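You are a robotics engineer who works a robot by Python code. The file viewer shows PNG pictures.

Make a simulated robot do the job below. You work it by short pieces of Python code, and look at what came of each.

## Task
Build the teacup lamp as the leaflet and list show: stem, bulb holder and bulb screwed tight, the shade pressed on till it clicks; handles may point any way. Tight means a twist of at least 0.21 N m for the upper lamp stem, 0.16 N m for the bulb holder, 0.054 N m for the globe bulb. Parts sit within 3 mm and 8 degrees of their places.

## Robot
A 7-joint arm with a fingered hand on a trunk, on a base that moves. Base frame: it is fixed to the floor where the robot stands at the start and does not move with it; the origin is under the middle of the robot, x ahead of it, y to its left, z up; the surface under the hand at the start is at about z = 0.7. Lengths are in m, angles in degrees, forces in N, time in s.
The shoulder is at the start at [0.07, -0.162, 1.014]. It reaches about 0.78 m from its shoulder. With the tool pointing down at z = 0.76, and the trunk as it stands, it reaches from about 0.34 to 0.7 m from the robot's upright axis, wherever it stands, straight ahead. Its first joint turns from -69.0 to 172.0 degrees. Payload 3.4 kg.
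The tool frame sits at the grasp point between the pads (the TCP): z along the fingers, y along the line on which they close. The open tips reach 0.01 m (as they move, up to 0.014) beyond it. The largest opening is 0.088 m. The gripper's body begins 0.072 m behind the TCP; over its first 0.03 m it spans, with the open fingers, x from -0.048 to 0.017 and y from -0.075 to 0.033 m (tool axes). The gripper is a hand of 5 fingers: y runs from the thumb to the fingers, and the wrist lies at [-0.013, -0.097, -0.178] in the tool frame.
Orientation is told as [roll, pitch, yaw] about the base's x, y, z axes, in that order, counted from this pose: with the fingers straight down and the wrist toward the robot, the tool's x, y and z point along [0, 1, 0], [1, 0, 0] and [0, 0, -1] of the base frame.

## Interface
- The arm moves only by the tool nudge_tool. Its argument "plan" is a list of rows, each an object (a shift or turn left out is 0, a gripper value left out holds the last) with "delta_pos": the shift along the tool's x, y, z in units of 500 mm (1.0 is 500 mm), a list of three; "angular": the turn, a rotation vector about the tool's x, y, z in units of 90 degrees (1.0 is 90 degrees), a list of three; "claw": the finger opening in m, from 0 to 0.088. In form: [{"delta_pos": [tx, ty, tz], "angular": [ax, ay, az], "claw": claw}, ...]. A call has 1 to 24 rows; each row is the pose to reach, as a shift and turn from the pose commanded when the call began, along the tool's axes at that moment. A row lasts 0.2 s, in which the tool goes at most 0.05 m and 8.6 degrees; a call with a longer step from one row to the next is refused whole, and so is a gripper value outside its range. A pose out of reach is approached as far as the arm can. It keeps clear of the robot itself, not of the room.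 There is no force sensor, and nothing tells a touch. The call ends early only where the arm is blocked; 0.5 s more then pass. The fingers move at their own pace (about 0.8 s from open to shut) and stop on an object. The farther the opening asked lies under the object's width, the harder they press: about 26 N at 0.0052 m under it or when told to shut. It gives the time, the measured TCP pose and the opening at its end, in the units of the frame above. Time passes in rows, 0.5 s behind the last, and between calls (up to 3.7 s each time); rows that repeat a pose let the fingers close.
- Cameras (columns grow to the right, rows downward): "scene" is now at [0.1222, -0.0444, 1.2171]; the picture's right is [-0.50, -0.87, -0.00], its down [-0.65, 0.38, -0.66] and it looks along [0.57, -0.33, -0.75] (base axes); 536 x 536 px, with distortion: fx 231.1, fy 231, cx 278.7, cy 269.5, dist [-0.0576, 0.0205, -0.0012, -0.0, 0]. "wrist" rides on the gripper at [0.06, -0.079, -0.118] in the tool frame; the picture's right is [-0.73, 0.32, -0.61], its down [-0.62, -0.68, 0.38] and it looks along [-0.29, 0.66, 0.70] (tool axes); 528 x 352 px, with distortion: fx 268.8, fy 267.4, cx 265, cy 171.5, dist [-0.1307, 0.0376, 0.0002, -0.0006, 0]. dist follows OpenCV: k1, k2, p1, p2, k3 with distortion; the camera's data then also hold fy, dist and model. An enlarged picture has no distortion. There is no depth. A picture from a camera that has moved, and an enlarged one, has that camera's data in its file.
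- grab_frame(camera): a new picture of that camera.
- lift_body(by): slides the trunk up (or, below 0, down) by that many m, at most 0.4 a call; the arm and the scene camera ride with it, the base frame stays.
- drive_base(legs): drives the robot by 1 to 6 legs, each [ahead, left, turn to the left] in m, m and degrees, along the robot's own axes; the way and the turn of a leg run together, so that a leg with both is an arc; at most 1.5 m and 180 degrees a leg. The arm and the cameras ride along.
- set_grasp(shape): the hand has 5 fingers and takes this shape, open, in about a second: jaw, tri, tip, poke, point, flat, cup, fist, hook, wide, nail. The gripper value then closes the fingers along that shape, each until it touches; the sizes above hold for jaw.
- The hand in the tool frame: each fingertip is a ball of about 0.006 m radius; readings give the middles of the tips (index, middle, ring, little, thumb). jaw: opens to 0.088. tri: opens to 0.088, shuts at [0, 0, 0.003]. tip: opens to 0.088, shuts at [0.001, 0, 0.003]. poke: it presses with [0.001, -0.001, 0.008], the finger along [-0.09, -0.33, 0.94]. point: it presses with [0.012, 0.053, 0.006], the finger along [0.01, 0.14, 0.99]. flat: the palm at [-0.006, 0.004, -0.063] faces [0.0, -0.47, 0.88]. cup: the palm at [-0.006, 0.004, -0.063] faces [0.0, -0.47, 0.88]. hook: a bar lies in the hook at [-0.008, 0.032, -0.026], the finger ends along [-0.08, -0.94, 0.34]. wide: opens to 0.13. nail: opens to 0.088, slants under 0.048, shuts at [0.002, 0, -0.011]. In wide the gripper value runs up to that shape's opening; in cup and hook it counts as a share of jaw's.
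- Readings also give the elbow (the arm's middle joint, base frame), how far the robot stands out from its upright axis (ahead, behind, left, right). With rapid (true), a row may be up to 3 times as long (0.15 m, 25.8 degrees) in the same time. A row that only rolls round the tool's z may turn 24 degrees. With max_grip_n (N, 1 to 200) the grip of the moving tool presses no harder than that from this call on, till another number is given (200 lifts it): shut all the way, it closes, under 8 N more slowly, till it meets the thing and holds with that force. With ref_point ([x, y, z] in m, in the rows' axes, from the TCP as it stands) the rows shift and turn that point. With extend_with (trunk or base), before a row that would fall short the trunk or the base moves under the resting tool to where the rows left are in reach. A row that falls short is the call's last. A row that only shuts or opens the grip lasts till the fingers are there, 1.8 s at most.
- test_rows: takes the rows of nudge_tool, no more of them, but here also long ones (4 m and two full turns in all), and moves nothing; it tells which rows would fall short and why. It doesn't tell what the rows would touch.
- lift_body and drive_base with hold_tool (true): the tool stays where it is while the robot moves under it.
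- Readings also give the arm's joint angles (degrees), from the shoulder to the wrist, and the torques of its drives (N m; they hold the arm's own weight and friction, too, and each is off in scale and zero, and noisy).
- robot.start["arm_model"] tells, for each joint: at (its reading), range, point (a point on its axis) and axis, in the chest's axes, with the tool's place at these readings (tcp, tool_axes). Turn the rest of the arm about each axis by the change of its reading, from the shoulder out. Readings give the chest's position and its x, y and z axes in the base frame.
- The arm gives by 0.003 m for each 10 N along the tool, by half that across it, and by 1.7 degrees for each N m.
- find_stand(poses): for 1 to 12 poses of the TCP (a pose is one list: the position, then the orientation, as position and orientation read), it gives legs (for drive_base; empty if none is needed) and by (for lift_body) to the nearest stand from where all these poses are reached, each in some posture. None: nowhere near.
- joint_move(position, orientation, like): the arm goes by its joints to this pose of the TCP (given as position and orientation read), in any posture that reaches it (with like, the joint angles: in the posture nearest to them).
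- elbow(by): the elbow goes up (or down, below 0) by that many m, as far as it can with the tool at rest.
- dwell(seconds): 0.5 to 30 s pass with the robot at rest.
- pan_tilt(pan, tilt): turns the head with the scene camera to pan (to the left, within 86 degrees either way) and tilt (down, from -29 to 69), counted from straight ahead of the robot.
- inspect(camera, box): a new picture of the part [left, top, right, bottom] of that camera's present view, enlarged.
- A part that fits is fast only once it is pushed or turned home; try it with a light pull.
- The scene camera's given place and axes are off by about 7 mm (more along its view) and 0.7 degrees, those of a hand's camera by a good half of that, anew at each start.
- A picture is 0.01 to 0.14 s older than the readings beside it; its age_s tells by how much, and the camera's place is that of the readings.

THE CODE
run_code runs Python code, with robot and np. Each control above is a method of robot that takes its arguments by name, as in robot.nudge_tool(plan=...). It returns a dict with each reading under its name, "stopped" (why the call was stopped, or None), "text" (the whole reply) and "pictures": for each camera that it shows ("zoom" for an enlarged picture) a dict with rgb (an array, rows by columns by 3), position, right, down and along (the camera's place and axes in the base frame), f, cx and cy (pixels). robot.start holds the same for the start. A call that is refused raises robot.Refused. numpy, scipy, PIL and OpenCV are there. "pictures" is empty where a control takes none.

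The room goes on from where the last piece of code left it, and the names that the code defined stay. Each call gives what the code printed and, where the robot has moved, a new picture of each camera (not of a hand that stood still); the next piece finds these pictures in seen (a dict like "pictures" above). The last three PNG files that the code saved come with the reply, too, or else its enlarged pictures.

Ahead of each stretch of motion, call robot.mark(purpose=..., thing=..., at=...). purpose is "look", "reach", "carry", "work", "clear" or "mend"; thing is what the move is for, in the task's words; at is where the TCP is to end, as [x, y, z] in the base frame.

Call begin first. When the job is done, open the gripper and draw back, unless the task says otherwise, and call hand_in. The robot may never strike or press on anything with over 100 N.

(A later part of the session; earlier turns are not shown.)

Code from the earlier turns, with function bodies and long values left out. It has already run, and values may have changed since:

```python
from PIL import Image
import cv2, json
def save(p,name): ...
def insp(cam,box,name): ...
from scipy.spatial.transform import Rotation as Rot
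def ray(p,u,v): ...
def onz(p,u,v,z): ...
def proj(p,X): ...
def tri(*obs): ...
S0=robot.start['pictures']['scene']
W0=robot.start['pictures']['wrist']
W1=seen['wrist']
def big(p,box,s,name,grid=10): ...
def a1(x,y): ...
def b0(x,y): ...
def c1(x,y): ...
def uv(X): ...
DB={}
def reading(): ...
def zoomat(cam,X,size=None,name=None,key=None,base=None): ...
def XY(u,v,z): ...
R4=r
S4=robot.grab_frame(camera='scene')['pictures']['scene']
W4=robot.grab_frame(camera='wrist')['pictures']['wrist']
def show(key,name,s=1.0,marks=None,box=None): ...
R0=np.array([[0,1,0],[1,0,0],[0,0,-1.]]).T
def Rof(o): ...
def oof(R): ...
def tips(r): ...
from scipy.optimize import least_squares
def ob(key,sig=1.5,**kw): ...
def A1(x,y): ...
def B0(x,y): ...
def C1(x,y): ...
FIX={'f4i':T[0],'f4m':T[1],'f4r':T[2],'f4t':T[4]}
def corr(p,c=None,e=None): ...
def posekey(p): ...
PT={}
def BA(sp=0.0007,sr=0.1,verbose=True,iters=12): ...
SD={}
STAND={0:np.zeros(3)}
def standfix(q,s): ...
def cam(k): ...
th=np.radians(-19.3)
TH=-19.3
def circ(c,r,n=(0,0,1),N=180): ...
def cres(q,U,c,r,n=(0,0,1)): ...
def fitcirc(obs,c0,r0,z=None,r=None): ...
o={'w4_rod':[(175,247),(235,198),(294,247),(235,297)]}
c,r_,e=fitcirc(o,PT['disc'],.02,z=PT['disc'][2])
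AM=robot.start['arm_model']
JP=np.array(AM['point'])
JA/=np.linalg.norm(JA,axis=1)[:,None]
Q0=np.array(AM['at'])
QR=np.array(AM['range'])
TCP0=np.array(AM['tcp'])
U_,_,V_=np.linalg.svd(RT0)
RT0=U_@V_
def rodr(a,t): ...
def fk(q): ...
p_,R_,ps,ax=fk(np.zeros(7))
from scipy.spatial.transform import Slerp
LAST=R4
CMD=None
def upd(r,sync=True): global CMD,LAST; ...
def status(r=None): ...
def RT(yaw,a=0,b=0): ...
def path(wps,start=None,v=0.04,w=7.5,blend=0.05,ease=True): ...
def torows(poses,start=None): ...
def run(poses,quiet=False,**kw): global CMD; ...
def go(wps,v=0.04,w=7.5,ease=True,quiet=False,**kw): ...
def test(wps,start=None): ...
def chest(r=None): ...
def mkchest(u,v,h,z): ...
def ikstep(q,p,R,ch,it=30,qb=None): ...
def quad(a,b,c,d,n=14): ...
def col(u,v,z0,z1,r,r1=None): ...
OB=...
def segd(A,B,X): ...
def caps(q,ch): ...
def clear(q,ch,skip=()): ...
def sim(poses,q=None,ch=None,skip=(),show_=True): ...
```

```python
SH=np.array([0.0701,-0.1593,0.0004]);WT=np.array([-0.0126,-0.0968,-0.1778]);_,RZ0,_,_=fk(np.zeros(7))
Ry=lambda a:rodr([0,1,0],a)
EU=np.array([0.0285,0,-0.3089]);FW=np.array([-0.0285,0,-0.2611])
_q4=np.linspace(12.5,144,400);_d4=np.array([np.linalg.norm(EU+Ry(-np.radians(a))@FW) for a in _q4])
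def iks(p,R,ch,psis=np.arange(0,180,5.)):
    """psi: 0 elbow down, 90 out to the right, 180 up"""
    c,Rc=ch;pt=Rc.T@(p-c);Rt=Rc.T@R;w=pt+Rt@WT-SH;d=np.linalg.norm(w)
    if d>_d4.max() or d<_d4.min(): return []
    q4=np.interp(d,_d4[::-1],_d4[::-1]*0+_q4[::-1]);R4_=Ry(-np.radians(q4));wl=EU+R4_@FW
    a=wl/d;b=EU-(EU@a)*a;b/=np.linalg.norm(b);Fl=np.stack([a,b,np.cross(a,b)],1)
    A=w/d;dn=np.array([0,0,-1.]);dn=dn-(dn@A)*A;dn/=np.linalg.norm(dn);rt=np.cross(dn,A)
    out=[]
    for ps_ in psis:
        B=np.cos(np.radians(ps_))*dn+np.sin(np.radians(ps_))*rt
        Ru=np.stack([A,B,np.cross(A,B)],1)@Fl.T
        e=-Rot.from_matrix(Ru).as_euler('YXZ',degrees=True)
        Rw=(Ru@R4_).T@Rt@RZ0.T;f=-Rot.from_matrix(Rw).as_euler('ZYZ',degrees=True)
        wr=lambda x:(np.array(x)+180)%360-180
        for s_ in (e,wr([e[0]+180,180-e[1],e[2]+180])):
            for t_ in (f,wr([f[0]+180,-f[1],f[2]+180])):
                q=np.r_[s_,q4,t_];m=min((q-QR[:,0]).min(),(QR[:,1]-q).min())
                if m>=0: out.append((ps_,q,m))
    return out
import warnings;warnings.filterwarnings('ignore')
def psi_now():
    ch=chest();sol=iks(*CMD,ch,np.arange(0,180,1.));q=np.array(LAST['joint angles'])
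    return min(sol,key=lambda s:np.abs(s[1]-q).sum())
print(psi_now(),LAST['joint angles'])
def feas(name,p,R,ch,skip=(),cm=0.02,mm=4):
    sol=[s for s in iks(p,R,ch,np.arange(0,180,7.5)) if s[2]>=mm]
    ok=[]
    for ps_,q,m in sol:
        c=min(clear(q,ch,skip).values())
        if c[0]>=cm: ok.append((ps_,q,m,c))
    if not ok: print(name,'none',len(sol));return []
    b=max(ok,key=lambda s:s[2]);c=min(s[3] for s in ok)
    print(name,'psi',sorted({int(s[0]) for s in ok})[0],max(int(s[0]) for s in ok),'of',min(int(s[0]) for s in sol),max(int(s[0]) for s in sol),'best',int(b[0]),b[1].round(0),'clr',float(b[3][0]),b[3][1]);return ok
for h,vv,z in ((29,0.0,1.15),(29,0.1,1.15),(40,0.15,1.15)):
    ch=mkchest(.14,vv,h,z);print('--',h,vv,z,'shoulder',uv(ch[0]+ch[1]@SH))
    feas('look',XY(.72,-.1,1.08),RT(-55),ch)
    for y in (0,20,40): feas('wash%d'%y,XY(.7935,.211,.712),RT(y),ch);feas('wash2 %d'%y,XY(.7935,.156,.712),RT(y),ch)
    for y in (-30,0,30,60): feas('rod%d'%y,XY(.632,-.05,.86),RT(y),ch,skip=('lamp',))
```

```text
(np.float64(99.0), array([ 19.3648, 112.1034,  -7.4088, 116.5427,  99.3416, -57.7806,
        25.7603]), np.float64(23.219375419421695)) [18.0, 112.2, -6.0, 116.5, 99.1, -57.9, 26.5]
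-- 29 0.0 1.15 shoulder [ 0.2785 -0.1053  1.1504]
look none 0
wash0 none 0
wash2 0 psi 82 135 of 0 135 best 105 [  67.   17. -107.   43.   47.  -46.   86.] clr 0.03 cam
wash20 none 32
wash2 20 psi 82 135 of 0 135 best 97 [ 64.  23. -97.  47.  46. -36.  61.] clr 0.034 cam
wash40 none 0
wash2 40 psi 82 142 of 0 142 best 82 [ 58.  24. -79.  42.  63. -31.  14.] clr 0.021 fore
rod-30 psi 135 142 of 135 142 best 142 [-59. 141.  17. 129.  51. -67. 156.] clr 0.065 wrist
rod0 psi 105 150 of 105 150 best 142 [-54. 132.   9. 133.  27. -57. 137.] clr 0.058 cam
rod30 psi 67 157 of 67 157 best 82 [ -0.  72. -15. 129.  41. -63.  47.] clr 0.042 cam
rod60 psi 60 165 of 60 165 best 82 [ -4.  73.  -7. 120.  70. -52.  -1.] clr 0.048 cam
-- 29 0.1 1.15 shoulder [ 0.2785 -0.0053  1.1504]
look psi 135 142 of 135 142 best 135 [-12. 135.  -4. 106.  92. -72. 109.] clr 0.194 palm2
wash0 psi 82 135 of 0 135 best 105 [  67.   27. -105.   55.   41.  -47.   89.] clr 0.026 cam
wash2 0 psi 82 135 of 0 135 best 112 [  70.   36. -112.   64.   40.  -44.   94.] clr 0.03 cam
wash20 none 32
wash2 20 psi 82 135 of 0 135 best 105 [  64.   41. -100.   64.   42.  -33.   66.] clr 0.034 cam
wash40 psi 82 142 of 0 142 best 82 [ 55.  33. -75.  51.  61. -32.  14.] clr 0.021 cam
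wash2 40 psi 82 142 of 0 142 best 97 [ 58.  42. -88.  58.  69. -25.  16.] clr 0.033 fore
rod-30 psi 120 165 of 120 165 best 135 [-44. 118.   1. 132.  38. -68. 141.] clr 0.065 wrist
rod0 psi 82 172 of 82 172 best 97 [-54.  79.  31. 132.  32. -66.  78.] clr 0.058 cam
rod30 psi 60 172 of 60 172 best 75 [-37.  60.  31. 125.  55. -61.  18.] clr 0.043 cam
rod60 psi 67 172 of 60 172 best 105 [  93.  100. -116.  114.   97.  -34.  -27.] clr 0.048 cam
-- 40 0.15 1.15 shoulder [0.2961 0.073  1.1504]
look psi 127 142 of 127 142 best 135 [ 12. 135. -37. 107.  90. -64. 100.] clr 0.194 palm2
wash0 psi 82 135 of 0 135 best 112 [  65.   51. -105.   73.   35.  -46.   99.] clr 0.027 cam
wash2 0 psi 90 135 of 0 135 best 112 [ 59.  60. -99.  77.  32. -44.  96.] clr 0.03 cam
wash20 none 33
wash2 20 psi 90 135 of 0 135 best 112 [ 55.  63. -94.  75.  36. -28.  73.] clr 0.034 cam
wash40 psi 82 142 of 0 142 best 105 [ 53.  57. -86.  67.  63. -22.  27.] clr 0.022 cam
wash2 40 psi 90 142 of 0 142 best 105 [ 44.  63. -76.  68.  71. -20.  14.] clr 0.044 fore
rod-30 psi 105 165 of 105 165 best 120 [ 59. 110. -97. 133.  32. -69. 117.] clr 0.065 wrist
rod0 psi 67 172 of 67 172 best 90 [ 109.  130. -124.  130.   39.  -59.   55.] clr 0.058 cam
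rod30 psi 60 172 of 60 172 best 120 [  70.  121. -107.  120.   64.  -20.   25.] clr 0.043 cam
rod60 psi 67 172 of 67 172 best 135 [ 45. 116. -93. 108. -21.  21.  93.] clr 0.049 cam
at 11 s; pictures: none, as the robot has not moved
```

```python
Rw4=Rof(R4['orientation']);CAMP=Rw4.T@(W4['position']-np.array(R4['position']));CAMR=Rw4.T@np.stack([W4['right'],W4['down'],W4['along']],1)
print(CAMP,CAMR)
def wcam(p,R):
    q={k:W4[k] for k in('f','fy','cx','cy','dist','cam')};q['position']=p+R@CAMP;q['right'],q['down'],q['along']=(R@CAMR).T;return q
hand=np.array([(265,165),(340,120),(528,170),(528,352),(360,352),(350,250),(300,285),(215,335),(203,305),(270,240),(300,195)],np.float32)
def vis(p,R,X):
    q=wcam(p,R);U=np.atleast_2d(proj(q,X));X=np.atleast_2d(X)
    ok=[]
    for u_,x in zip(U,X):
        d=x-q['position'];inv=d@q['along']/np.linalg.norm(d)>0.55
        ok.append(bool(inv and 5<u_[0]<523 and 5<u_[1]<347 and cv2.pointPolygonTest(hand,(float(u_[0]),float(u_[1])),False)<0))
    return np.array(ok)
tg=np.array([XY(u,v,.72) for u in(.82,.9) for v in(-.25,-.37,-.48,-.6)])
ch=mkchest(.14,.06,29,1.17)
for u in (.76,.82):
  for v in (-.2,-.1):
    for y in (0,-20,-35):
      for a in (0,-15,-30):
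        p=XY(u,v,1.1);R=RT(y,a);n=vis(p,R,tg).sum();sol=[s for s in iks(p,R,ch,np.arange(60,150,7.5)) if s[2]>4]
        if n>=6 and sol: print(u,v,y,a,n,uv(wcam(p,R)['position']),[int(s[0]) for s in sol][0],[int(s[0]) for s in sol][-1],sol[len(sol)//2][1].round())
```

```text
[ 0.0599 -0.0774 -0.1192] [[-0.7255 -0.624  -0.2902]
 [ 0.323  -0.6812  0.657 ]
 [-0.6077  0.3829  0.6958]]
0.76 -0.2 0 0 6 [ 0.6826 -0.1401  1.2192] 82 142 [  12.  116.  -21.   94.  -83.   49. -149.]
0.76 -0.2 0 -15 6 [ 0.6826 -0.1112  1.1997] 90 142 [  2. 121. -14.  99.  84. -53.  40.]
0.76 -0.2 0 -30 8 [ 0.6826 -0.0885  1.1733] 105 142 [ -7. 126.  -9. 103.  73. -59.  48.]
0.76 -0.2 -20 -15 8 [ 0.7176 -0.0901  1.1997] 112 142 [  -9.  126.   -8.   96.  -96.   62. -118.]
0.76 -0.2 -20 -30 8 [ 0.7254 -0.0687  1.1733] 127 142 [ -20.  131.   -2.   95. -100.   70. -119.]
0.76 -0.2 -35 0 7 [ 0.731  -0.1065  1.2192] 105 142 [ -4. 126. -13.  96.  88. -58.  78.]
0.76 -0.2 -35 -15 8 [ 0.7475 -0.0829  1.1997] 127 142 [ -17.  131.   -5.   91.  -91.   67. -107.]
0.76 -0.2 -35 -30 8 [ 0.7606 -0.0643  1.1733] 142 142 [ -28.  137.   -1.   86.  -90.   75. -112.]
0.76 -0.1 0 0 6 [ 0.6826 -0.0401  1.2192] 90 142 [ -7. 122.  -2. 102.  91. -49.  53.]
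0.76 -0.1 0 -15 6 [ 0.6826 -0.0112  1.1997] 105 142 [-15. 129.   3. 104.  83. -56.  57.]
0.76 -0.1 0 -30 8 [0.6826 0.0115 1.1733] 120 142 [-23. 135.   7. 105.  77. -64.  60.]
0.76 -0.1 -20 -15 6 [0.7176 0.0099 1.1997] 127 142 [ -23.  136.    6.   99.  -92.   65. -106.]
0.76 -0.1 -20 -30 8 [0.7254 0.0313 1.1733] 142 142 [ -31.  142.    9.   95.  -92.   73. -110.]
0.76 -0.1 -35 -15 8 [0.7475 0.0171 1.1997] 135 142 [-28. 142.   5.  93.  96. -70.  84.]
0.82 -0.2 0 0 6 [ 0.7426 -0.1401  1.2192] 75 142 [-15. 110.  11.  75.  96. -55.  23.]
0.82 -0.2 0 -15 7 [ 0.7426 -0.1112  1.1997] 90 142 [ -19.  115.   11.   81.  -96.   58. -149.]
0.82 -0.2 0 -30 8 [ 0.7426 -0.0885  1.1733] 105 142 [-24. 125.   4.  85.  77. -57.  39.]
0.82 -0.2 -20 -15 7 [ 0.7776 -0.0901  1.1997] 105 142 [-27. 126.   7.  77.  88. -61.  52.]
0.82 -0.2 -20 -30 8 [ 0.7854 -0.0687  1.1733] 127 142 [ -35.  132.    9.   75.  -96.   68. -129.]
0.82 -0.2 -35 -15 8 [ 0.8075 -0.0829  1.1997] 120 142 [-34. 131.   7.  71.  93. -67.  63.]
0.82 -0.2 -35 -30 8 [ 0.8206 -0.0643  1.1733] 142 142 [ -44.  137.   10.   63.  -87.   75. -124.]
0.82 -0.1 0 -15 6 [ 0.7426 -0.0112  1.1997] 97 142 [ -36.  120.   30.   86. -102.   65. -135.]
0.82 -0.1 0 -30 7 [0.7426 0.0115 1.1733] 120 142 [-34. 136.  14.  87.  81. -61.  50.]
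0.82 -0.1 -20 -30 8 [0.7854 0.0313 1.1733] 135 135 [ -44.  139.   22.   75.  -95.   77. -121.]
0.82 -0.1 -35 -15 7 [0.8075 0.0171 1.1997] 135 142 [-40. 142.  12.  73.  99. -70.  72.]
at 11 s; pictures: none, as the robot has not moved
```

```python
for w_ in (W0,W1,W4): print(w_['position'],w_['along'],w_['right'])
print(R4['position'],R4['orientation'],R4['robot x, y, heading'])
tgt=XY(.14,.06,0);print(tgt)
robot.mark(purpose="reach",thing="rubber washer",at=XY(.7935,.156,.712).round(3).tolist())
# a leg with a turn is an arc: aim the chord at the target
turn=10.;d=tgt[:2]-np.array(R4['robot x, y, heading'][:2]);a_=np.radians(turn/2)
leg=np.array([[np.cos(a_),np.sin(a_)],[-np.sin(a_),np.cos(a_)]])@d
r=upd(robot.drive_base(legs=[[float(leg[0]),float(leg[1]),turn]]));status()
r=upd(robot.lift_body(by=-0.14));status()
```

```text
[ 0.3307 -0.306   1.0892] [ 0.657  -0.2898 -0.6959] [ 0.3233 -0.7257  0.6074]
[ 0.3311 -0.3055  1.3903] [ 0.6589 -0.2877 -0.695 ] [ 0.3234 -0.7258  0.6071]
[ 0.3311 -0.3053  1.3908] [ 0.6587 -0.2878 -0.6952] [ 0.3232 -0.726   0.607 ]
[0.4088, -0.3649, 1.2716] [0.1, -0.1, 0.1] [-0.0014, -0.0004, -0.0]
[0.152  0.0104 0.    ]
t 12.8 stop None pos [ 0.6241 -0.272   1.2725] uv [ 0.6789 -0.0504  1.2725] ori [0.2, -0.1, 10.5] grip 0.0878 jaw
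  q [18.0, 112.2, -5.9, 116.5, 99.1, -57.9, 26.5] tq [4.08, 10.46, 4.36, -1.69, -0.16, 0.46, -0.01] elbow uv [ 0.4203 -0.2982  1.4329] base [0.1572, 0.0117, 10.5] chest z 1.3127
  meas-cmd mm [0. 0. 0.] deg [0. 0. 0.]
t 15.0 stop None pos [ 0.6242 -0.2727  1.1321] uv [ 0.6793 -0.0511  1.1321] ori [0.1, 0.0, 10.5] grip 0.0878 jaw
  q [17.9, 112.3, -5.9, 116.5, 99.2, -57.9, 26.4] tq [4.13, 9.85, 4.18, -1.64, -0.21, 0.55, 0.04] elbow uv [ 0.4166 -0.2976  1.2896] base [0.1572, 0.0117, 10.5] chest z 1.1726
  meas-cmd mm [0. 0. 0.] deg [0. 0. 0.]
at 15 s; pictures: scene, wrist
```

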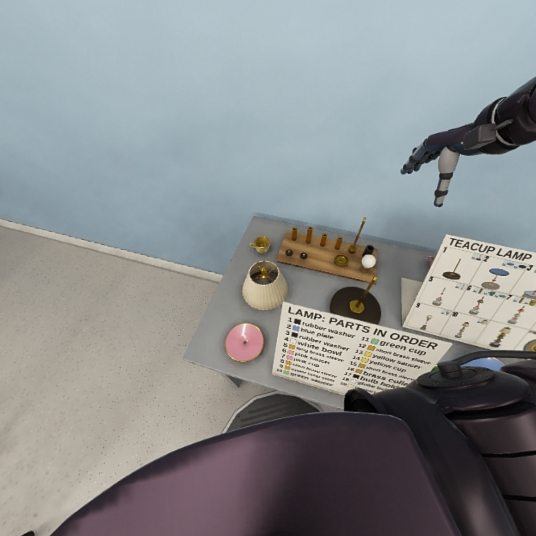

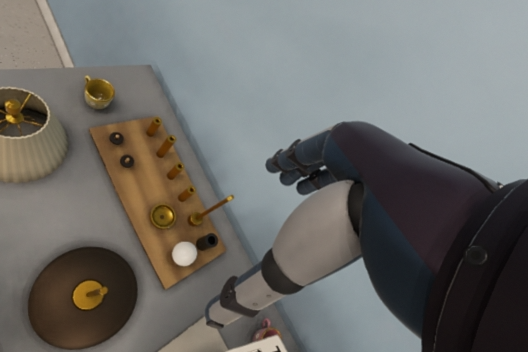

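```python
STANDID=1;STAND[1]=np.zeros(3)
def grab(c,key=None):
    p=robot.grab_frame(camera=c)['pictures'][c];p['cam']=c;p['stand']=STANDID
    if key: DB[key]=p
    return p
def zoom(c,X,key=None,name=None,size=None,base=None):
    p=base if base is not None else grab(c)
    H,Wd=p['rgb'].shape[:2];u,v=proj(cam(p),np.array(X,float))
    w=size or (90 if c=='scene' else 88); h=w*H/Wd
    l=min(max(u-w/2,0),Wd-w);t=min(max(v-h/2,0),H-h)
    z=robot.inspect(camera=c,box=[int(l),int(t),int(l+w),int(t+h)])['pictures']['zoom'];z['cam']=c;z['stand']=STANDID
    if key: DB[key]=z
    if name: save(z,name)
    return z
def pred(key,names=None):
    q=cam(key);H,Wd=q['rgb'].shape[:2];o={}
    for n in names or PT:
        if n in FIX: continue
        u,v=proj(q,PT[n])
        if 0<u<Wd and 0<v<H: o[n]=(round(float(u),1),round(float(v),1))
    return o
def mosaic(keys,name,marks=True,cols=2):
    ims=[]
    for k in keys:
        im=DB[k]['rgb'].copy()
        if marks:
            for n,(u,v) in pred(k).items(): cv2.circle(im,(int(u*16),int(v*16)),20,(255,0,0),-1,cv2.LINE_AA,4)
            print(k,pred(k))
        ims.append(im)
    h=max(i.shape[0] for i in ims);w=max(i.shape[1] for i in ims);rows=(len(ims)+cols-1)//cols
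    M=np.zeros((h*rows,w*min(cols,len(ims)),3),np.uint8)
    for i,im in enumerate(ims): M[i//cols*h:i//cols*h+im.shape[0],i%cols*w:i%cols*w+im.shape[1]]=im
    Image.fromarray(M).save(name)
S5=grab('scene','S5');W5=grab('wrist','W5')
zoom('scene',XY(.83,.17,.74),'s5_rackL',base=S5);zoom('scene',XY(.83,-.02,.78),'s5_rackR',base=S5);zoom('scene',XY(.632,-.05,.82),'s5_rod',base=S5);zoom('scene',XY(.85,-.25,.73),'s5_pink',base=S5)
zoom('wrist',XY(.83,.17,.74),'w5_rackL',base=W5,size=110);zoom('wrist',XY(.83,-.02,.78),'w5_rackR',base=W5,size=130);zoom('wrist',XY(.632,-.05,.82),'w5_rod',base=W5);zoom('wrist',XY(.85,-.25,.73),'w5_pink',base=W5)
mosaic(['s5_rackL','s5_rackR','s5_rod','s5_pink'],'a.png');mosaic(['w5_rackL','w5_rackR','w5_rod','w5_pink'],'b.png')
```

```text
s5_rackL {'colh': (495.8, 378.1), 'peg1': (189.9, 319.5), 'peg2': (276.5, 338.9), 'rBL': (176.1, 196.3), 'sl1': (223.4, 188.5), 'sl2': (314.5, 182.9), 'sl3': (399.7, 223.9), 'sl4': (490.5, 242.0)}
s5_rackR {'bulb': (329.4, 353.3), 'colh': (167.7, 353.7), 'hold': (342.6, 275.6), 'rBR': (383.1, 284.4), 'rFR': (377.5, 486.0), 'rod': (374.4, 444.2), 'sl3': (73.1, 202.0), 'sl4': (162.4, 219.8), 'stem': (309.6, 101.6)}
s5_rod {'bulb': (275.1, 93.1), 'colh': (114.2, 93.5), 'disc': (208.1, 356.3), 'hold': (288.3, 15.9), 'rBR': (328.5, 24.6), 'rFR': (322.9, 225.0), 'rod': (319.8, 183.5)}
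s5_pink {'leafTL': (427.1, 91.4), 'rBR': (23.3, 180.0), 'rFR': (17.8, 376.0), 'rod': (14.8, 335.4)}
w5_rackL {'peg1': (147.9, 141.2), 'peg2': (200.3, 247.9), 'rBL': (335.0, 52.8), 'sl1': (337.5, 74.0), 'sl2': (405.0, 155.8), 'sl3': (443.5, 278.7)}
w5_rackR {'bulb': (242.4, 299.9), 'colh': (153.7, 157.4), 'hold': (351.2, 246.7), 'rBR': (407.4, 286.4), 'sl4': (274.8, 48.1), 'stem': (431.8, 74.0)}
w5_rod {'disc': (234.6, 187.7), 'rod': (324.2, 158.6)}
w5_pink {'leafTL': (463.4, 251.8)}
at 15 s; pictures: a.png, b.png
```

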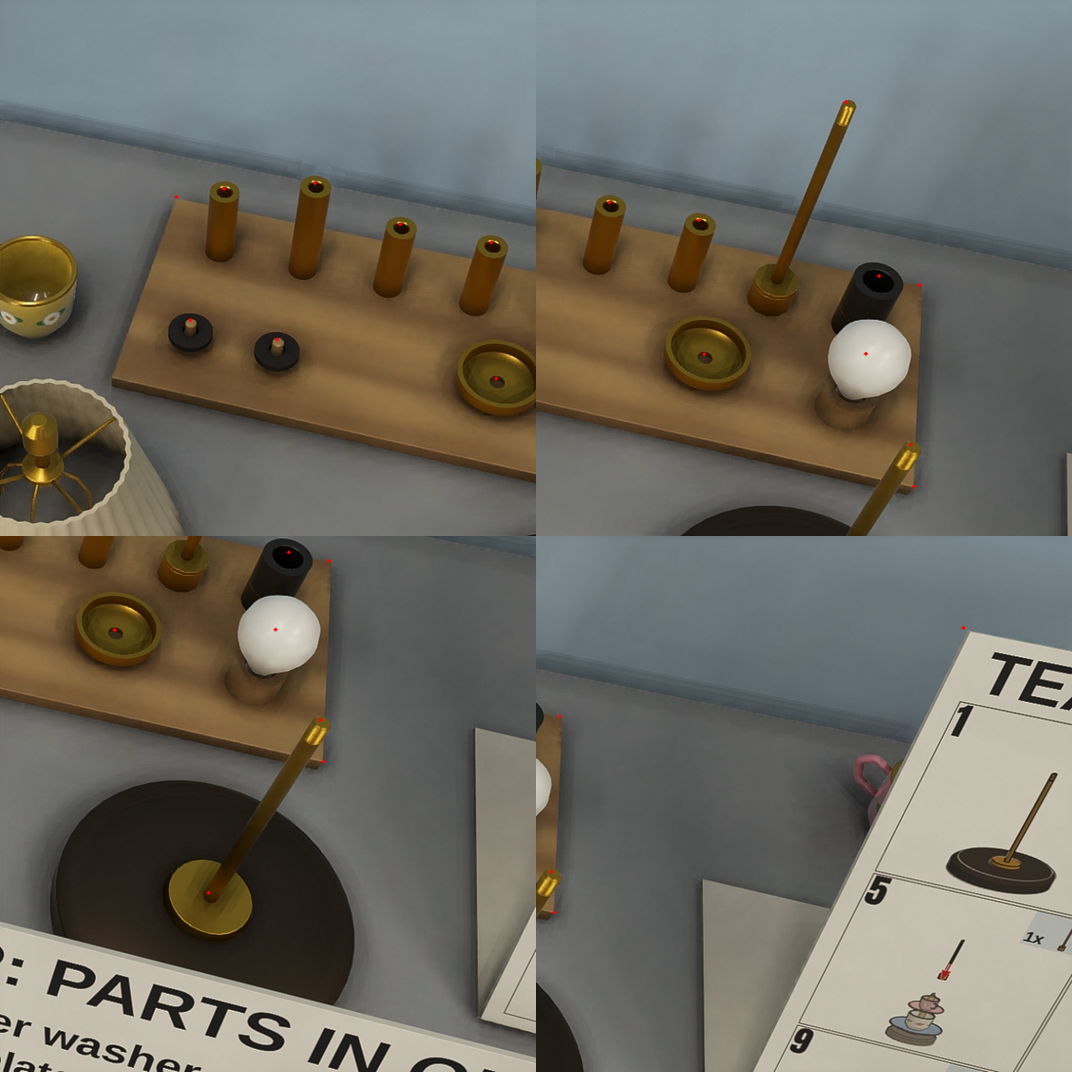

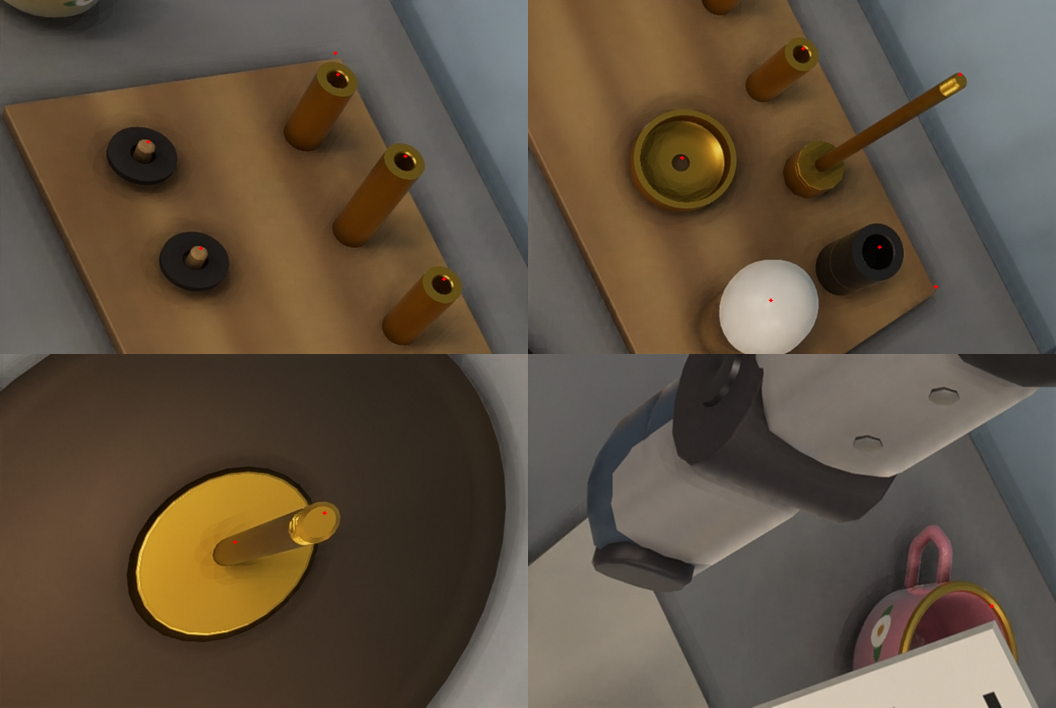

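```python
ob('s5_rackL',sl1=(224,190),sl2=(315,185),sl3=(401,227),sl4=(492,246),peg1=(190,322),peg2=(277,342),colh=(497,382),rBL=(176,199),rFL=(112,379))
ob('s5_rackR',sl3=(74,204),sl4=(164,222),colh=(169,358),stem=(313,104),hold=(343,278),bulb=(333,358),rod=(376,447),rBR=(386,288),rFR=(376,487))
ob('s5_rod',disc=(210,360),rod=(320,186))
ob('s5_pink',leafTL=(433,95))
ob('w5_rackL',sl1=(336,78),sl2=(404,161),sl3=(442,285),peg1=(146,146),peg2=(199,253),rBL=(333,59),rFL=(6,106))
ob('w5_rackR',sl4=(273,54),colh=(153,163),hold=(350,251),bulb=(241,308),stem=(431,81),rBR=(407,294))
ob('w5_rod',disc=(225,199),rod=(320,167))
ob('w5_pink',leafTL=(466,267))
BA()
for n in PT: print(n,uv(PT[n]),(SD[n]*1000).round(1))
wp=[(XY(.79,-.13,1.12),RT(-12,-14))]
test(wp)
```

```text
cost 61.3 294
scene [  0.8  -3.7 -13.9] [-0.13 -0.27 -0.9 ] sd [1.5 1.2 1.4] [0.11 0.15 0.14]
wrist [ 0.7 -1.1 -2.4] [-0.11  0.23  0.13] sd [0.8 0.8 1.5] [0.16 0.16 0.15]
stands {0: array([ 0., -0.,  0.]), 1: array([0.0016, 0.0007, 0.0024])}
blueh [ 0.4983 -0.4318  0.6966] [2.8 5.4 8.1]
bulb [ 0.7962 -0.066   0.7578] [2.6 1.9 2.9]
colh [0.8095 0.0197 0.7094] [3.  1.9 3.4]
disc [ 0.6313 -0.0496  0.7259] [2.1 1.6 3. ]
f4i [ 0.5508 -0.1882  1.2695] [0.6 0.5 0.6]
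f4m [ 0.5562 -0.2018  1.2685] [0.6 0.5 0.6]
f4r [ 0.5612 -0.2145  1.2717] [0.6 0.5 0.6]
f4t [ 0.459  -0.2257  1.2703] [0.6 0.6 0.6]
gcup [ 0.4741 -0.275   0.7442] [1.6 2.1 4. ]
hold [ 0.8642 -0.0705  0.7524] [3.1 2.1 3.4]
leafBR [ 0.606  -0.622   0.7024] [ 5.2 13.8 11.8]
leafTL [ 0.7653 -0.2016  0.9611] [2.1 2.  2.3]
leafTR [ 0.7579 -0.6271  0.9593] [3.5 6.6 4.4]
listBL [0.3723 0.1534 0.6996] [ 8.2  2.7 16.9]
listBR [ 0.374  -0.1901  0.6921] [1.5 1.6 4.2]
listTL [0.4774 0.1533 0.9417] [3.3 1.4 4. ]
listTR [ 0.4779 -0.1893  0.9389] [1.4 1.3 2.6]
peg1 [0.7916 0.211  0.7237] [3.3 1.9 3.4]
peg2 [0.7918 0.1558 0.7229] [3.2 1.9 3.4]
pinkh [0.4311 0.2519 0.7106] [5.1 2.4 9.4]
rBL [0.906  0.2492 0.7092] [4.4 2.2 4.1]
rBR [ 0.9133 -0.1121  0.7013] [3.6 2.4 4. ]
rFR [ 0.7506 -0.1109  0.7041] [4.1 2.9 5.8]
rod [ 0.6315 -0.0493  0.8963] [1.8 1.3 2. ]
sl1 [0.8713 0.2108 0.7612] [3.7 2.1 3.4]
sl2 [0.8717 0.1546 0.7809] [3.5 2.  3.3]
sl3 [0.8723 0.0982 0.7603] [3.4 2.  3.3]
sl4 [0.8721 0.0419 0.7606] [3.2 2.  3.2]
stem [ 0.8712 -0.0147  0.8733] [2.8 1.9 2.5]
tabBL [0.9712 0.4192 0.687 ] [9.1 3.8 7.4]
tabFL [0.3409 0.4161 0.6857] [ 6.9  6.4 11.9]
yelh [ 0.5148 -0.6041  0.701 ] [2.7 7.  8. ]
rFL [0.7526 0.2511 0.7011] [3.4 2.  3.7]
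every row is in reach
fingertips at the last pose, as now bent (base frame): [[0.747, -0.404, 1.117], [0.741, -0.416, 1.12], [0.734, -0.427, 1.126], [0.728, -0.434, 1.145], [0.66, -0.356, 1.119]]
at 15 s; pictures: scene, wrist
```

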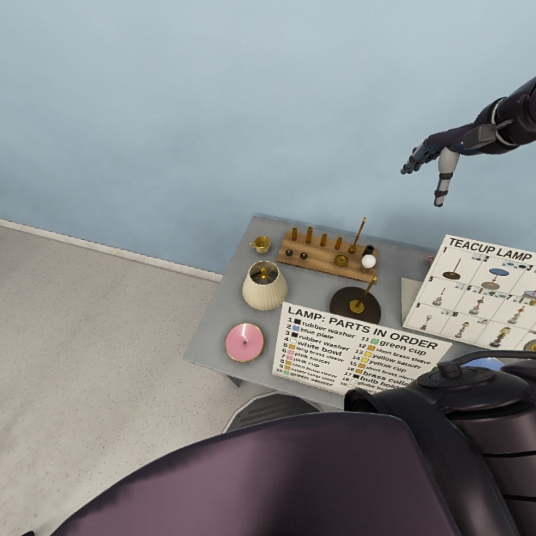

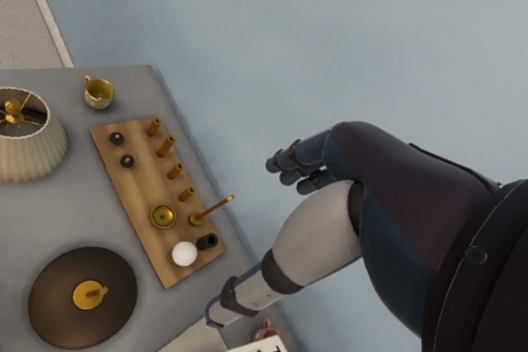

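```python
robot.mark(purpose="look",thing="white bowl, pink cup and green saucer behind the leaflet",at=wp[0][0].round(3).tolist())
go(wp)
W6=grab('wrist','W6')
print(CMD[1].T@(W6['position']-CMD[0]),np.degrees(Rot.from_matrix((CMD[1]@CAMR).T@np.stack([W6['right'],W6['down'],W6['along']],1)).as_rotvec()))
```

```text
t 17.8 stop None pos [ 0.7024 -0.3829  1.1212] uv [ 0.7895 -0.1292  1.1212] ori [-14.1, 0.0, -31.1] grip 0.0878 jaw
  q [-17.7, 129.8, 4.1, 93.3, 87.5, -61.3, 58.6] tq [7.66, 10.47, 3.54, -2.55, -0.46, 0.05, 0.02] elbow uv [ 0.478  -0.2021  1.3549] base [0.1572, 0.0117, 10.5] chest z 1.1727
  meas-cmd mm [-0.2  0.9  1.2] deg [-0.09  0.05  0.2 ]
[ 0.0612 -0.0794 -0.1172] [ 0.0994  0.0766 -0.0048]
at 18 s; pictures: scene, wrist
```

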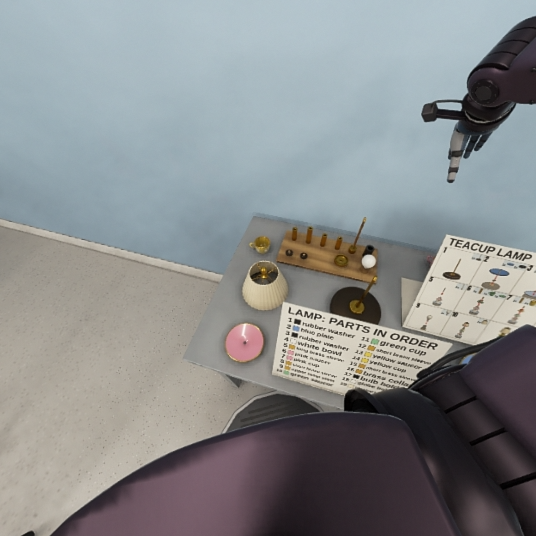

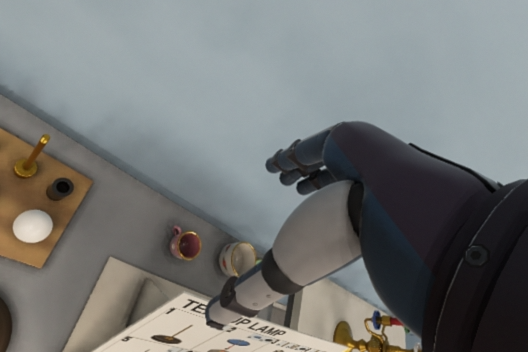

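```python
def zbox(c,box,key=None,name=None):
    z=robot.inspect(camera=c,box=box)['pictures']['zoom'];z['cam']=c;z['stand']=STANDID
    if key: DB[key]=z
    if name: save(z,name)
    return z
zbox('wrist',[160,215,270,288],'w6_cups');zbox('wrist',[80,235,230,335],'w6_foot');zbox('wrist',[230,260,350,340],'w6_right');zbox('wrist',[0,130,130,260],'w6_rack')
mosaic(['w6_cups','w6_foot','w6_right','w6_rack'],'a.png')
zbox('scene',[410,80,520,190],'s6_hand','b.png');
```

```text
w6_cups {}
w6_foot {'leafTL': (376.0, 175.7)}
w6_right {}
w6_rack {'bulb': (131.1, 253.5), 'hold': (221.4, 149.5), 'rBR': (307.8, 134.8), 'stem': (172.6, 16.8)}
at 18 s; pictures: a.png, b.png
```

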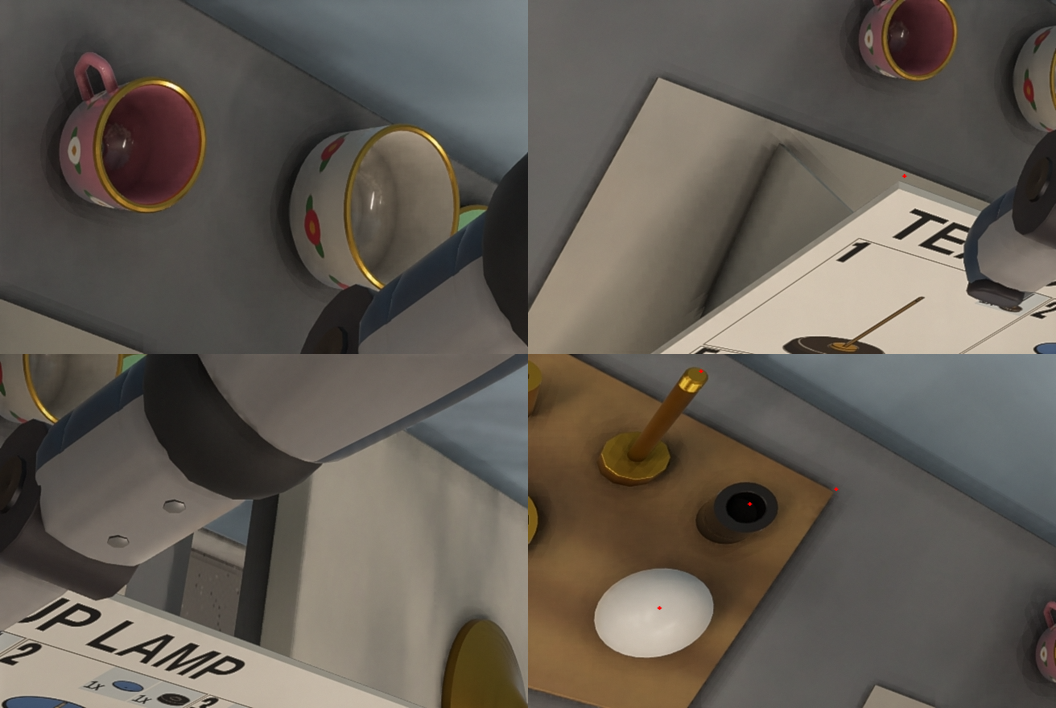

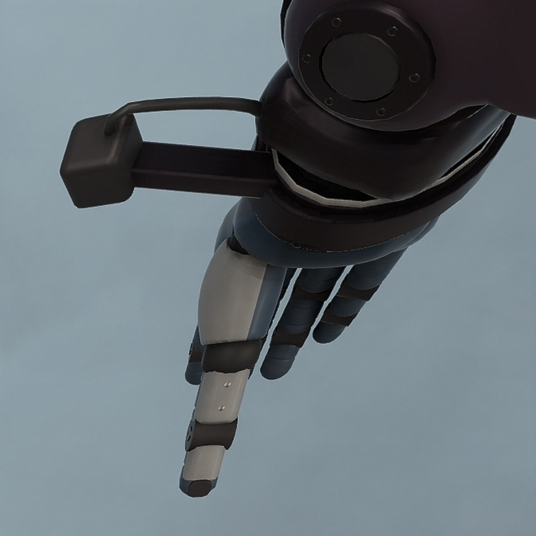

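```python
ob('w6_rack',stem=(167,22),hold=(218,153),bulb=(126,258),rBR=(305,138))
ob('w6_foot',leafTL=(371,187),footBL=(130,78))
ob('s4_rod',footBL=(457,192));ob('s5_pink',footBL=(167,345));ob('w5_pink',2)
BA()
print('footBL',uv(PT['footBL']),'leafTL',uv(PT['leafTL']))
o={'w6_cups':[(95,150),(157,77),(207,140),(142,212),(112,98),(195,183)],'w5_pink':[(372,290),(392,247),(432,228),(470,248),(489,298)]}
c,r_,e=fitcirc(o,XY(.87,-.3,.74),.03);print('pink cup',uv(c),r_,e);PT['pcup']=c
o={'w6_cups':[(345,215),(395,124),(460,200),(360,152),(445,153),(372,285)]}
for z in (.745,.755,.765):
    c,r_,e=fitcirc(o,XY(.87,-.42,.75),.04,z=z);print('bowl',uv(c),r_,e)
print('bowl bottom centre?',uv(onz(cam('w6_cups'),345,225,.695)))
print('saucer edge',uv(onz(cam('w6_cups'),470,206,.71)),uv(onz(cam('w6_cups'),487,210,.71)))
print('table back edge',uv(onz(cam('w6_cups'),180,0,.692)),uv(onz(cam('w6_cups'),485,178,.692)))
print('foot back edge',uv(onz(cam('w6_foot'),445,198,.695)),'prop',uv(onz(cam('w6_foot'),252,143,.697)),uv(onz(cam('w6_foot'),178,310,.697)))
print('table right edge',uv(onz(cam('w6_right'),193,185,.692)),uv(onz(cam('w6_right'),180,265,.692)),'neighbour',uv(onz(cam('w6_right'),280,160,.72)),uv(onz(cam('w6_right'),262,285,.72)))
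```

```text
cost 63.2 310
scene [  0.2  -3.9 -13.8] [-0.12 -0.24 -0.86] sd [1.5 1.2 1.3] [0.11 0.15 0.13]
wrist [ 0.6 -1.5 -2.8] [-0.1   0.22  0.19] sd [0.7 0.8 1.2] [0.16 0.14 0.14]
stands {0: array([ 0., -0.,  0.]), 1: array([ 0.0018, -0.0003,  0.0024])}
W0 rms 0.78 [ 0.4 -0.4 -0.2] [0.05 0.06 0.04] [('gcup', [0.3, 2.0])]
footBL [ 0.8068 -0.2039  0.696 ] leafTL [ 0.7631 -0.2005  0.9633]
pink cup [ 0.8783 -0.3277  0.7415] 0.02959919693522195 0.0004973126324533868
bowl [ 0.9048 -0.4872  0.745 ] 0.04395279366181974 0.0002494719472956185
bowl [ 0.9012 -0.4775  0.755 ] 0.04303045099620447 0.0002442368164244676
bowl [ 0.8976 -0.4678  0.765 ] 0.04210810825908281 0.00023900168555301802
bowl bottom centre? [ 0.8987 -0.4932  0.695 ]
saucer edge [ 0.9374 -0.5741  0.71  ] [ 0.9405 -0.5899  0.71  ]
table back edge [ 0.9651 -0.3449  0.692 ] [ 0.9657 -0.6018  0.692 ]
foot back edge [ 0.803  -0.4471  0.695 ] prop [ 0.7957 -0.2876  0.697 ] [ 0.7064 -0.2866  0.697 ]
table right edge [ 0.8435 -0.698   0.692 ] [ 0.7921 -0.698   0.692 ] neighbour [ 0.8778 -0.7631  0.72  ] [ 0.7936 -0.7597  0.72  ]
at 18 s; pictures: none, as the robot has not moved
```

```python
def toW(X,stand=None):
    """map (stand 0) point -> frame of the readings at this stand"""
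    s_=STAND.get(STANDID if stand is None else stand,np.zeros(3));c=np.array([0.6,-0.25,0])
    return Rot.from_rotvec([0,0,-s_[2]]).as_matrix()@(np.array(X)-c-np.r_[s_[:2],0])+c
def toM(X,stand=None):
    s_=STAND.get(STANDID if stand is None else stand,np.zeros(3));c=np.array([0.6,-0.25,0])
    return Rot.from_rotvec([0,0,s_[2]]).as_matrix()@(np.array(X)-c)+c+np.r_[s_[:2],0]
def psi_now():
    ch=chest();sol=iks(np.array(LAST['position']),Rof(LAST['orientation']),ch,np.arange(-20,180,1.));q=np.array(LAST['joint angles'])
    return min(sol,key=lambda s:np.abs(s[1]-q).sum())[0] if sol else None
def clr(skip=()):
    print('  psi',psi_now(),{k:(float(v[0]),v[1]) for k,v in clear(np.array(LAST['joint angles']),chest(),skip).items() if v[0]<0.1})
clr()
wsh=toW(PT['peg2'])
robot.mark(purpose="reach",thing="rubber washer",at=[round(wsh[0],3),round(wsh[1],3),0.712])
r=upd(robot.set_grasp(shape='nail'),False);print(r['fingertips'],r['grip_width'])
wp=[(XY(.79,.10,1.0),RT(15),0.042),(np.r_[wsh[:2],.89],RT(20),0.042)]
test(wp)
go(wp);clr();print(LAST['fingertips'])
```

```text
psi 128.0 {}
[[0.0, 0.0476, 0.0013], [-0.0076, -0.0024, -0.0362], [-0.0216, -0.0052, -0.0421], [-0.0305, -0.0067, -0.0482], [-0.0001, -0.0494, 0.0004]] 0.0861
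would fall short: row 2 (row 2: joint 1, 2 at its end (1 is at the shoulder); short by 0.019 m and 1.0 degrees; another posture of the arm reaches the last pose; with extend_with the robot looks for a place from which the rows are in reach)
fingertips at the last pose, as now bent (base frame): [[0.845, -0.113, 0.888], [0.794, -0.122, 0.926], [0.791, -0.135, 0.932], [0.79, -0.144, 0.938], [0.747, -0.114, 0.889]]
t 21.4 stop None pos [ 0.7944 -0.1218  0.906 ] uv [0.79   0.1476 0.906 ] ori [-0.2, -0.1, 0.2] grip 0.0428 nail
  q [-66.8, 146.6, 28.1, 87.8, 62.4, -28.6, 88.8] tq [13.17, 1.71, 3.33, -1.86, -0.22, -0.05, 0.02] elbow uv [ 0.5815 -0.0566  1.2534] base [0.1572, 0.0117, 10.5] chest z 1.1749
  meas-cmd mm [-1.9 -6.8 16. ] deg [-0.2 -0.1 -0.5]
  psi 65.0 {}
[[0.001, 0.0256, -0.0113], [-0.0078, -0.0031, -0.0389], [-0.0209, -0.0056, -0.0467], [-0.0314, -0.0071, -0.0529], [0.0007, -0.0281, -0.0121]]
at 21 s; pictures: scene, wrist
```

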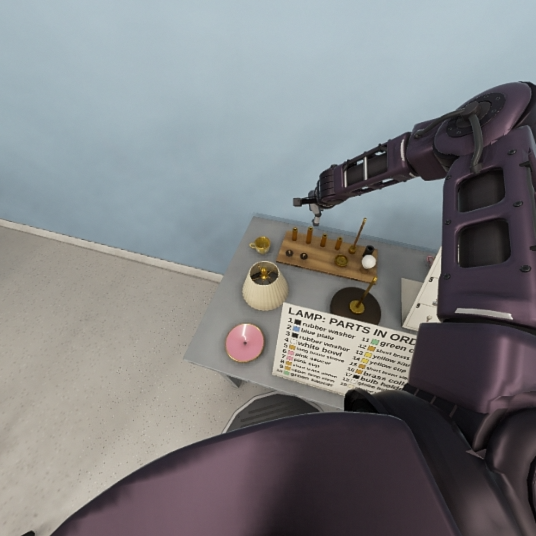

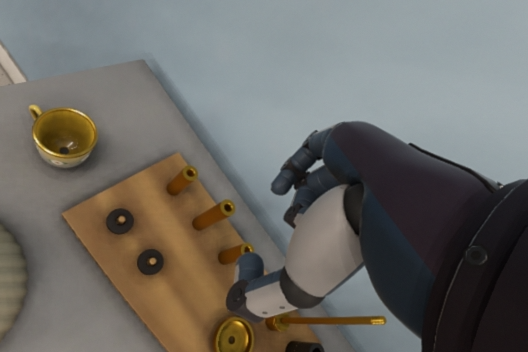

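```python
upd(LAST)
W7=grab('wrist','W7');S7=grab('scene','S7')
zoom('wrist',(PT['peg1']+PT['peg2'])/2,'w7_wash',base=W7,size=130);zoom('wrist',PT['sl2'],'w7_sl',base=W7,size=150);zoom('scene',CMD[0]+[0,0,.03],'s7_hand',base=S7);zbox('wrist',[200,110,380,330],'w7_hand')
mosaic(['w7_wash','w7_sl','s7_hand','w7_hand'],'a.png')
ch=chest();qn=np.array(LAST['joint angles'])
def jsim(q0,q1,ch,n=11,skip=()):
    for s_ in np.linspace(0,1,n):
        q=q0+(q1-q0)*s_;pp,RR,ps,_=fk(q);c=min((v[0],k,v[1]) for k,v in clear(q,ch,skip).items())
        print('%.1f'%s_,uv(ch[1]@pp+ch[0]).round(3),oof(ch[1]@RR).round(),'elb',uv(ch[1]@ps[3]+ch[0]).round(2),float(c[0]),c[1:])
for ps_,q,m in iks(np.r_[wsh[:2],.86],RT(20),ch,np.array([70,90,110.])):
    if q[1]<90 and q[5]<0: print(ps_,q.round());jsim(qn,q,ch)
```

```text
w7_wash {'peg1': (221.5, 93.6), 'peg2': (338.0, 248.3)}
w7_sl {'sl1': (143.2, 55.8), 'sl2': (271.9, 173.5), 'sl3': (337.9, 322.6)}
s7_hand {'peg1': (126.3, 519.3), 'rBL': (112.8, 397.3), 'sl1': (159.9, 389.1), 'sl2': (250.1, 384.1), 'sl3': (334.8, 425.0), 'sl4': (425.0, 443.2)}
w7_hand {'peg2': (47.2, 235.3), 'rBL': (88.3, 69.0), 'sl1': (108.9, 98.6), 'sl2': (166.0, 150.8), 'sl3': (195.3, 217.0), 'sl4': (237.2, 274.5), 'stem': (411.4, 336.4)}
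70.0 [ 54.  43. -58.  83.  38. -65.  48.]
0.0 [0.79  0.15  0.907] [-0. -0.  0.] elb [ 0.58 -0.05  1.26] 0.152 ('wall', 'palm2')
0.1 [0.853 0.029 0.974] [ -6.  -8. -10.] elb [ 0.56 -0.12  1.29] 0.105 ('wall', 'palm2')
0.2 [ 0.872 -0.09   1.015] [ -9. -13. -19.] elb [ 0.53 -0.18  1.29] 0.095 ('wall', 'palm1')
0.3 [ 0.86  -0.188  1.02 ] [ -9. -14. -29.] elb [ 0.5  -0.24  1.28] 0.106 ('wall', 'palm1')
0.4 [ 0.835 -0.25   0.989] [ -7. -12. -35.] elb [ 0.48 -0.28  1.24] 0.09 ('leaf', 'wrist')
0.5 [ 0.811 -0.267  0.936] [ -5.  -8. -39.] elb [ 0.46 -0.3   1.19] 0.042 ('leaf', 'palm2')
0.6 [ 0.795 -0.237  0.878] [ -3.  -2. -38.] elb [ 0.46 -0.29  1.14] -0.011 ('leaf', 'palm2')
0.7 [ 0.791 -0.167  0.832] [ -0.   2. -33.] elb [ 0.48 -0.27  1.09] -0.009 ('leaf', 'wrist')
0.8 [ 0.793 -0.07   0.811] [  2.   5. -24.] elb [ 0.5  -0.23  1.05] 0.063 ('stem', 'palm1')
0.9 [0.795 0.042 0.821] [  2.   4. -12.] elb [ 0.53 -0.17  1.04] 0.045 ('stem', 'palm2')
1.0 [0.79  0.154 0.86 ] [-0. -0.  1.] elb [ 0.56 -0.11  1.04] 0.073 ('list', 'upper')
90.0 [ 70.  47. -86.  83.  45. -55.  60.]
0.0 [0.79  0.15  0.907] [-0. -0.  0.] elb [ 0.58 -0.05  1.26] 0.152 ('wall', 'palm2')
0.1 [0.855 0.018 0.978] [ -6.  -8. -11.] elb [ 0.56 -0.12  1.29] 0.104 ('wall', 'palm2')
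0.2 [ 0.87  -0.109  1.02 ] [ -8. -13. -23.] elb [ 0.53 -0.19  1.3 ] 0.097 ('wall', 'palm1')
0.3 [ 0.852 -0.211  1.019] [ -6. -13. -33.] elb [ 0.5  -0.24  1.29] 0.114 ('wall', 'palm1')
0.4 [ 0.822 -0.269  0.98 ] [ -4. -10. -41.] elb [ 0.47 -0.28  1.25] 0.083 ('leaf', 'palm2')
0.5 [ 0.795 -0.275  0.918] [ -1.  -5. -44.] elb [ 0.46 -0.3   1.2 ] 0.018 ('leaf', 'palm2')
0.6 [ 0.781 -0.232  0.856] [  2.   1. -42.] elb [ 0.46 -0.29  1.15] -0.012 ('leaf', 'palm2')
0.7 [ 0.779 -0.15   0.813] [  5.   6. -35.] elb [ 0.48 -0.27  1.1 ] -0.001 ('leaf', 'wrist')
0.8 [ 0.783 -0.048  0.8  ] [  6.   7. -24.] elb [ 0.51 -0.23  1.08] 0.059 ('stem', 'palm1')
0.9 [0.788 0.058 0.817] [  5.   5. -12.] elb [ 0.55 -0.17  1.08] 0.054 ('stem', 'palm2')
1.0 [0.79  0.154 0.86 ] [-0. -0.  1.] elb [ 0.58 -0.11  1.1 ] 0.123 ('list', 'upper')
110.0 [  87.   45. -114.   83.   52.  -45.   72.]
0.0 [0.79  0.15  0.907] [-0. -0.  0.] elb [ 0.58 -0.05  1.26] 0.152 ('wall', 'palm2')
0.1 [0.857 0.004 0.982] [ -6.  -8. -13.] elb [ 0.56 -0.13  1.3 ] 0.102 ('wall', 'palm2')
0.2 [ 0.866 -0.135  1.021] [ -6. -13. -27.] elb [ 0.52 -0.19  1.31] 0.1 ('wall', 'palm1')
0.3 [ 0.838 -0.239  1.008] [ -2. -12. -38.] elb [ 0.49 -0.25  1.29] 0.109 ('leaf', 'wrist')
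0.4 [ 0.801 -0.287  0.953] [  1.  -7. -46.] elb [ 0.46 -0.29  1.24] 0.048 ('leaf', 'palm2')
0.5 [ 0.773 -0.273  0.88 ] [  5.   0. -48.] elb [ 0.45 -0.3   1.19] -0.017 ('leaf', 'palm1')
0.6 [ 0.76  -0.207  0.816] [  8.   7. -44.] elb [ 0.47 -0.29  1.14] -0.014 ('leaf', 'wrist')
0.7 [ 0.759 -0.11   0.781] [ 11.  11. -35.] elb [ 0.5  -0.26  1.1 ] 0.022 ('leaf', 'wrist')
0.8 [ 0.764 -0.005  0.78 ] [ 12.  11. -24.] elb [ 0.53 -0.21  1.09] 0.044 ('lamp', 'wrist')
0.9 [0.773 0.087 0.808] [  9.   7. -11.] elb [ 0.57 -0.15  1.11] 0.076 ('stem', 'palm2')
1.0 [0.79  0.154 0.86 ] [-0. -0.  1.] elb [ 0.59 -0.1   1.15] 0.144 ('stem', 'palm2')
at 21 s; pictures: a.png
```

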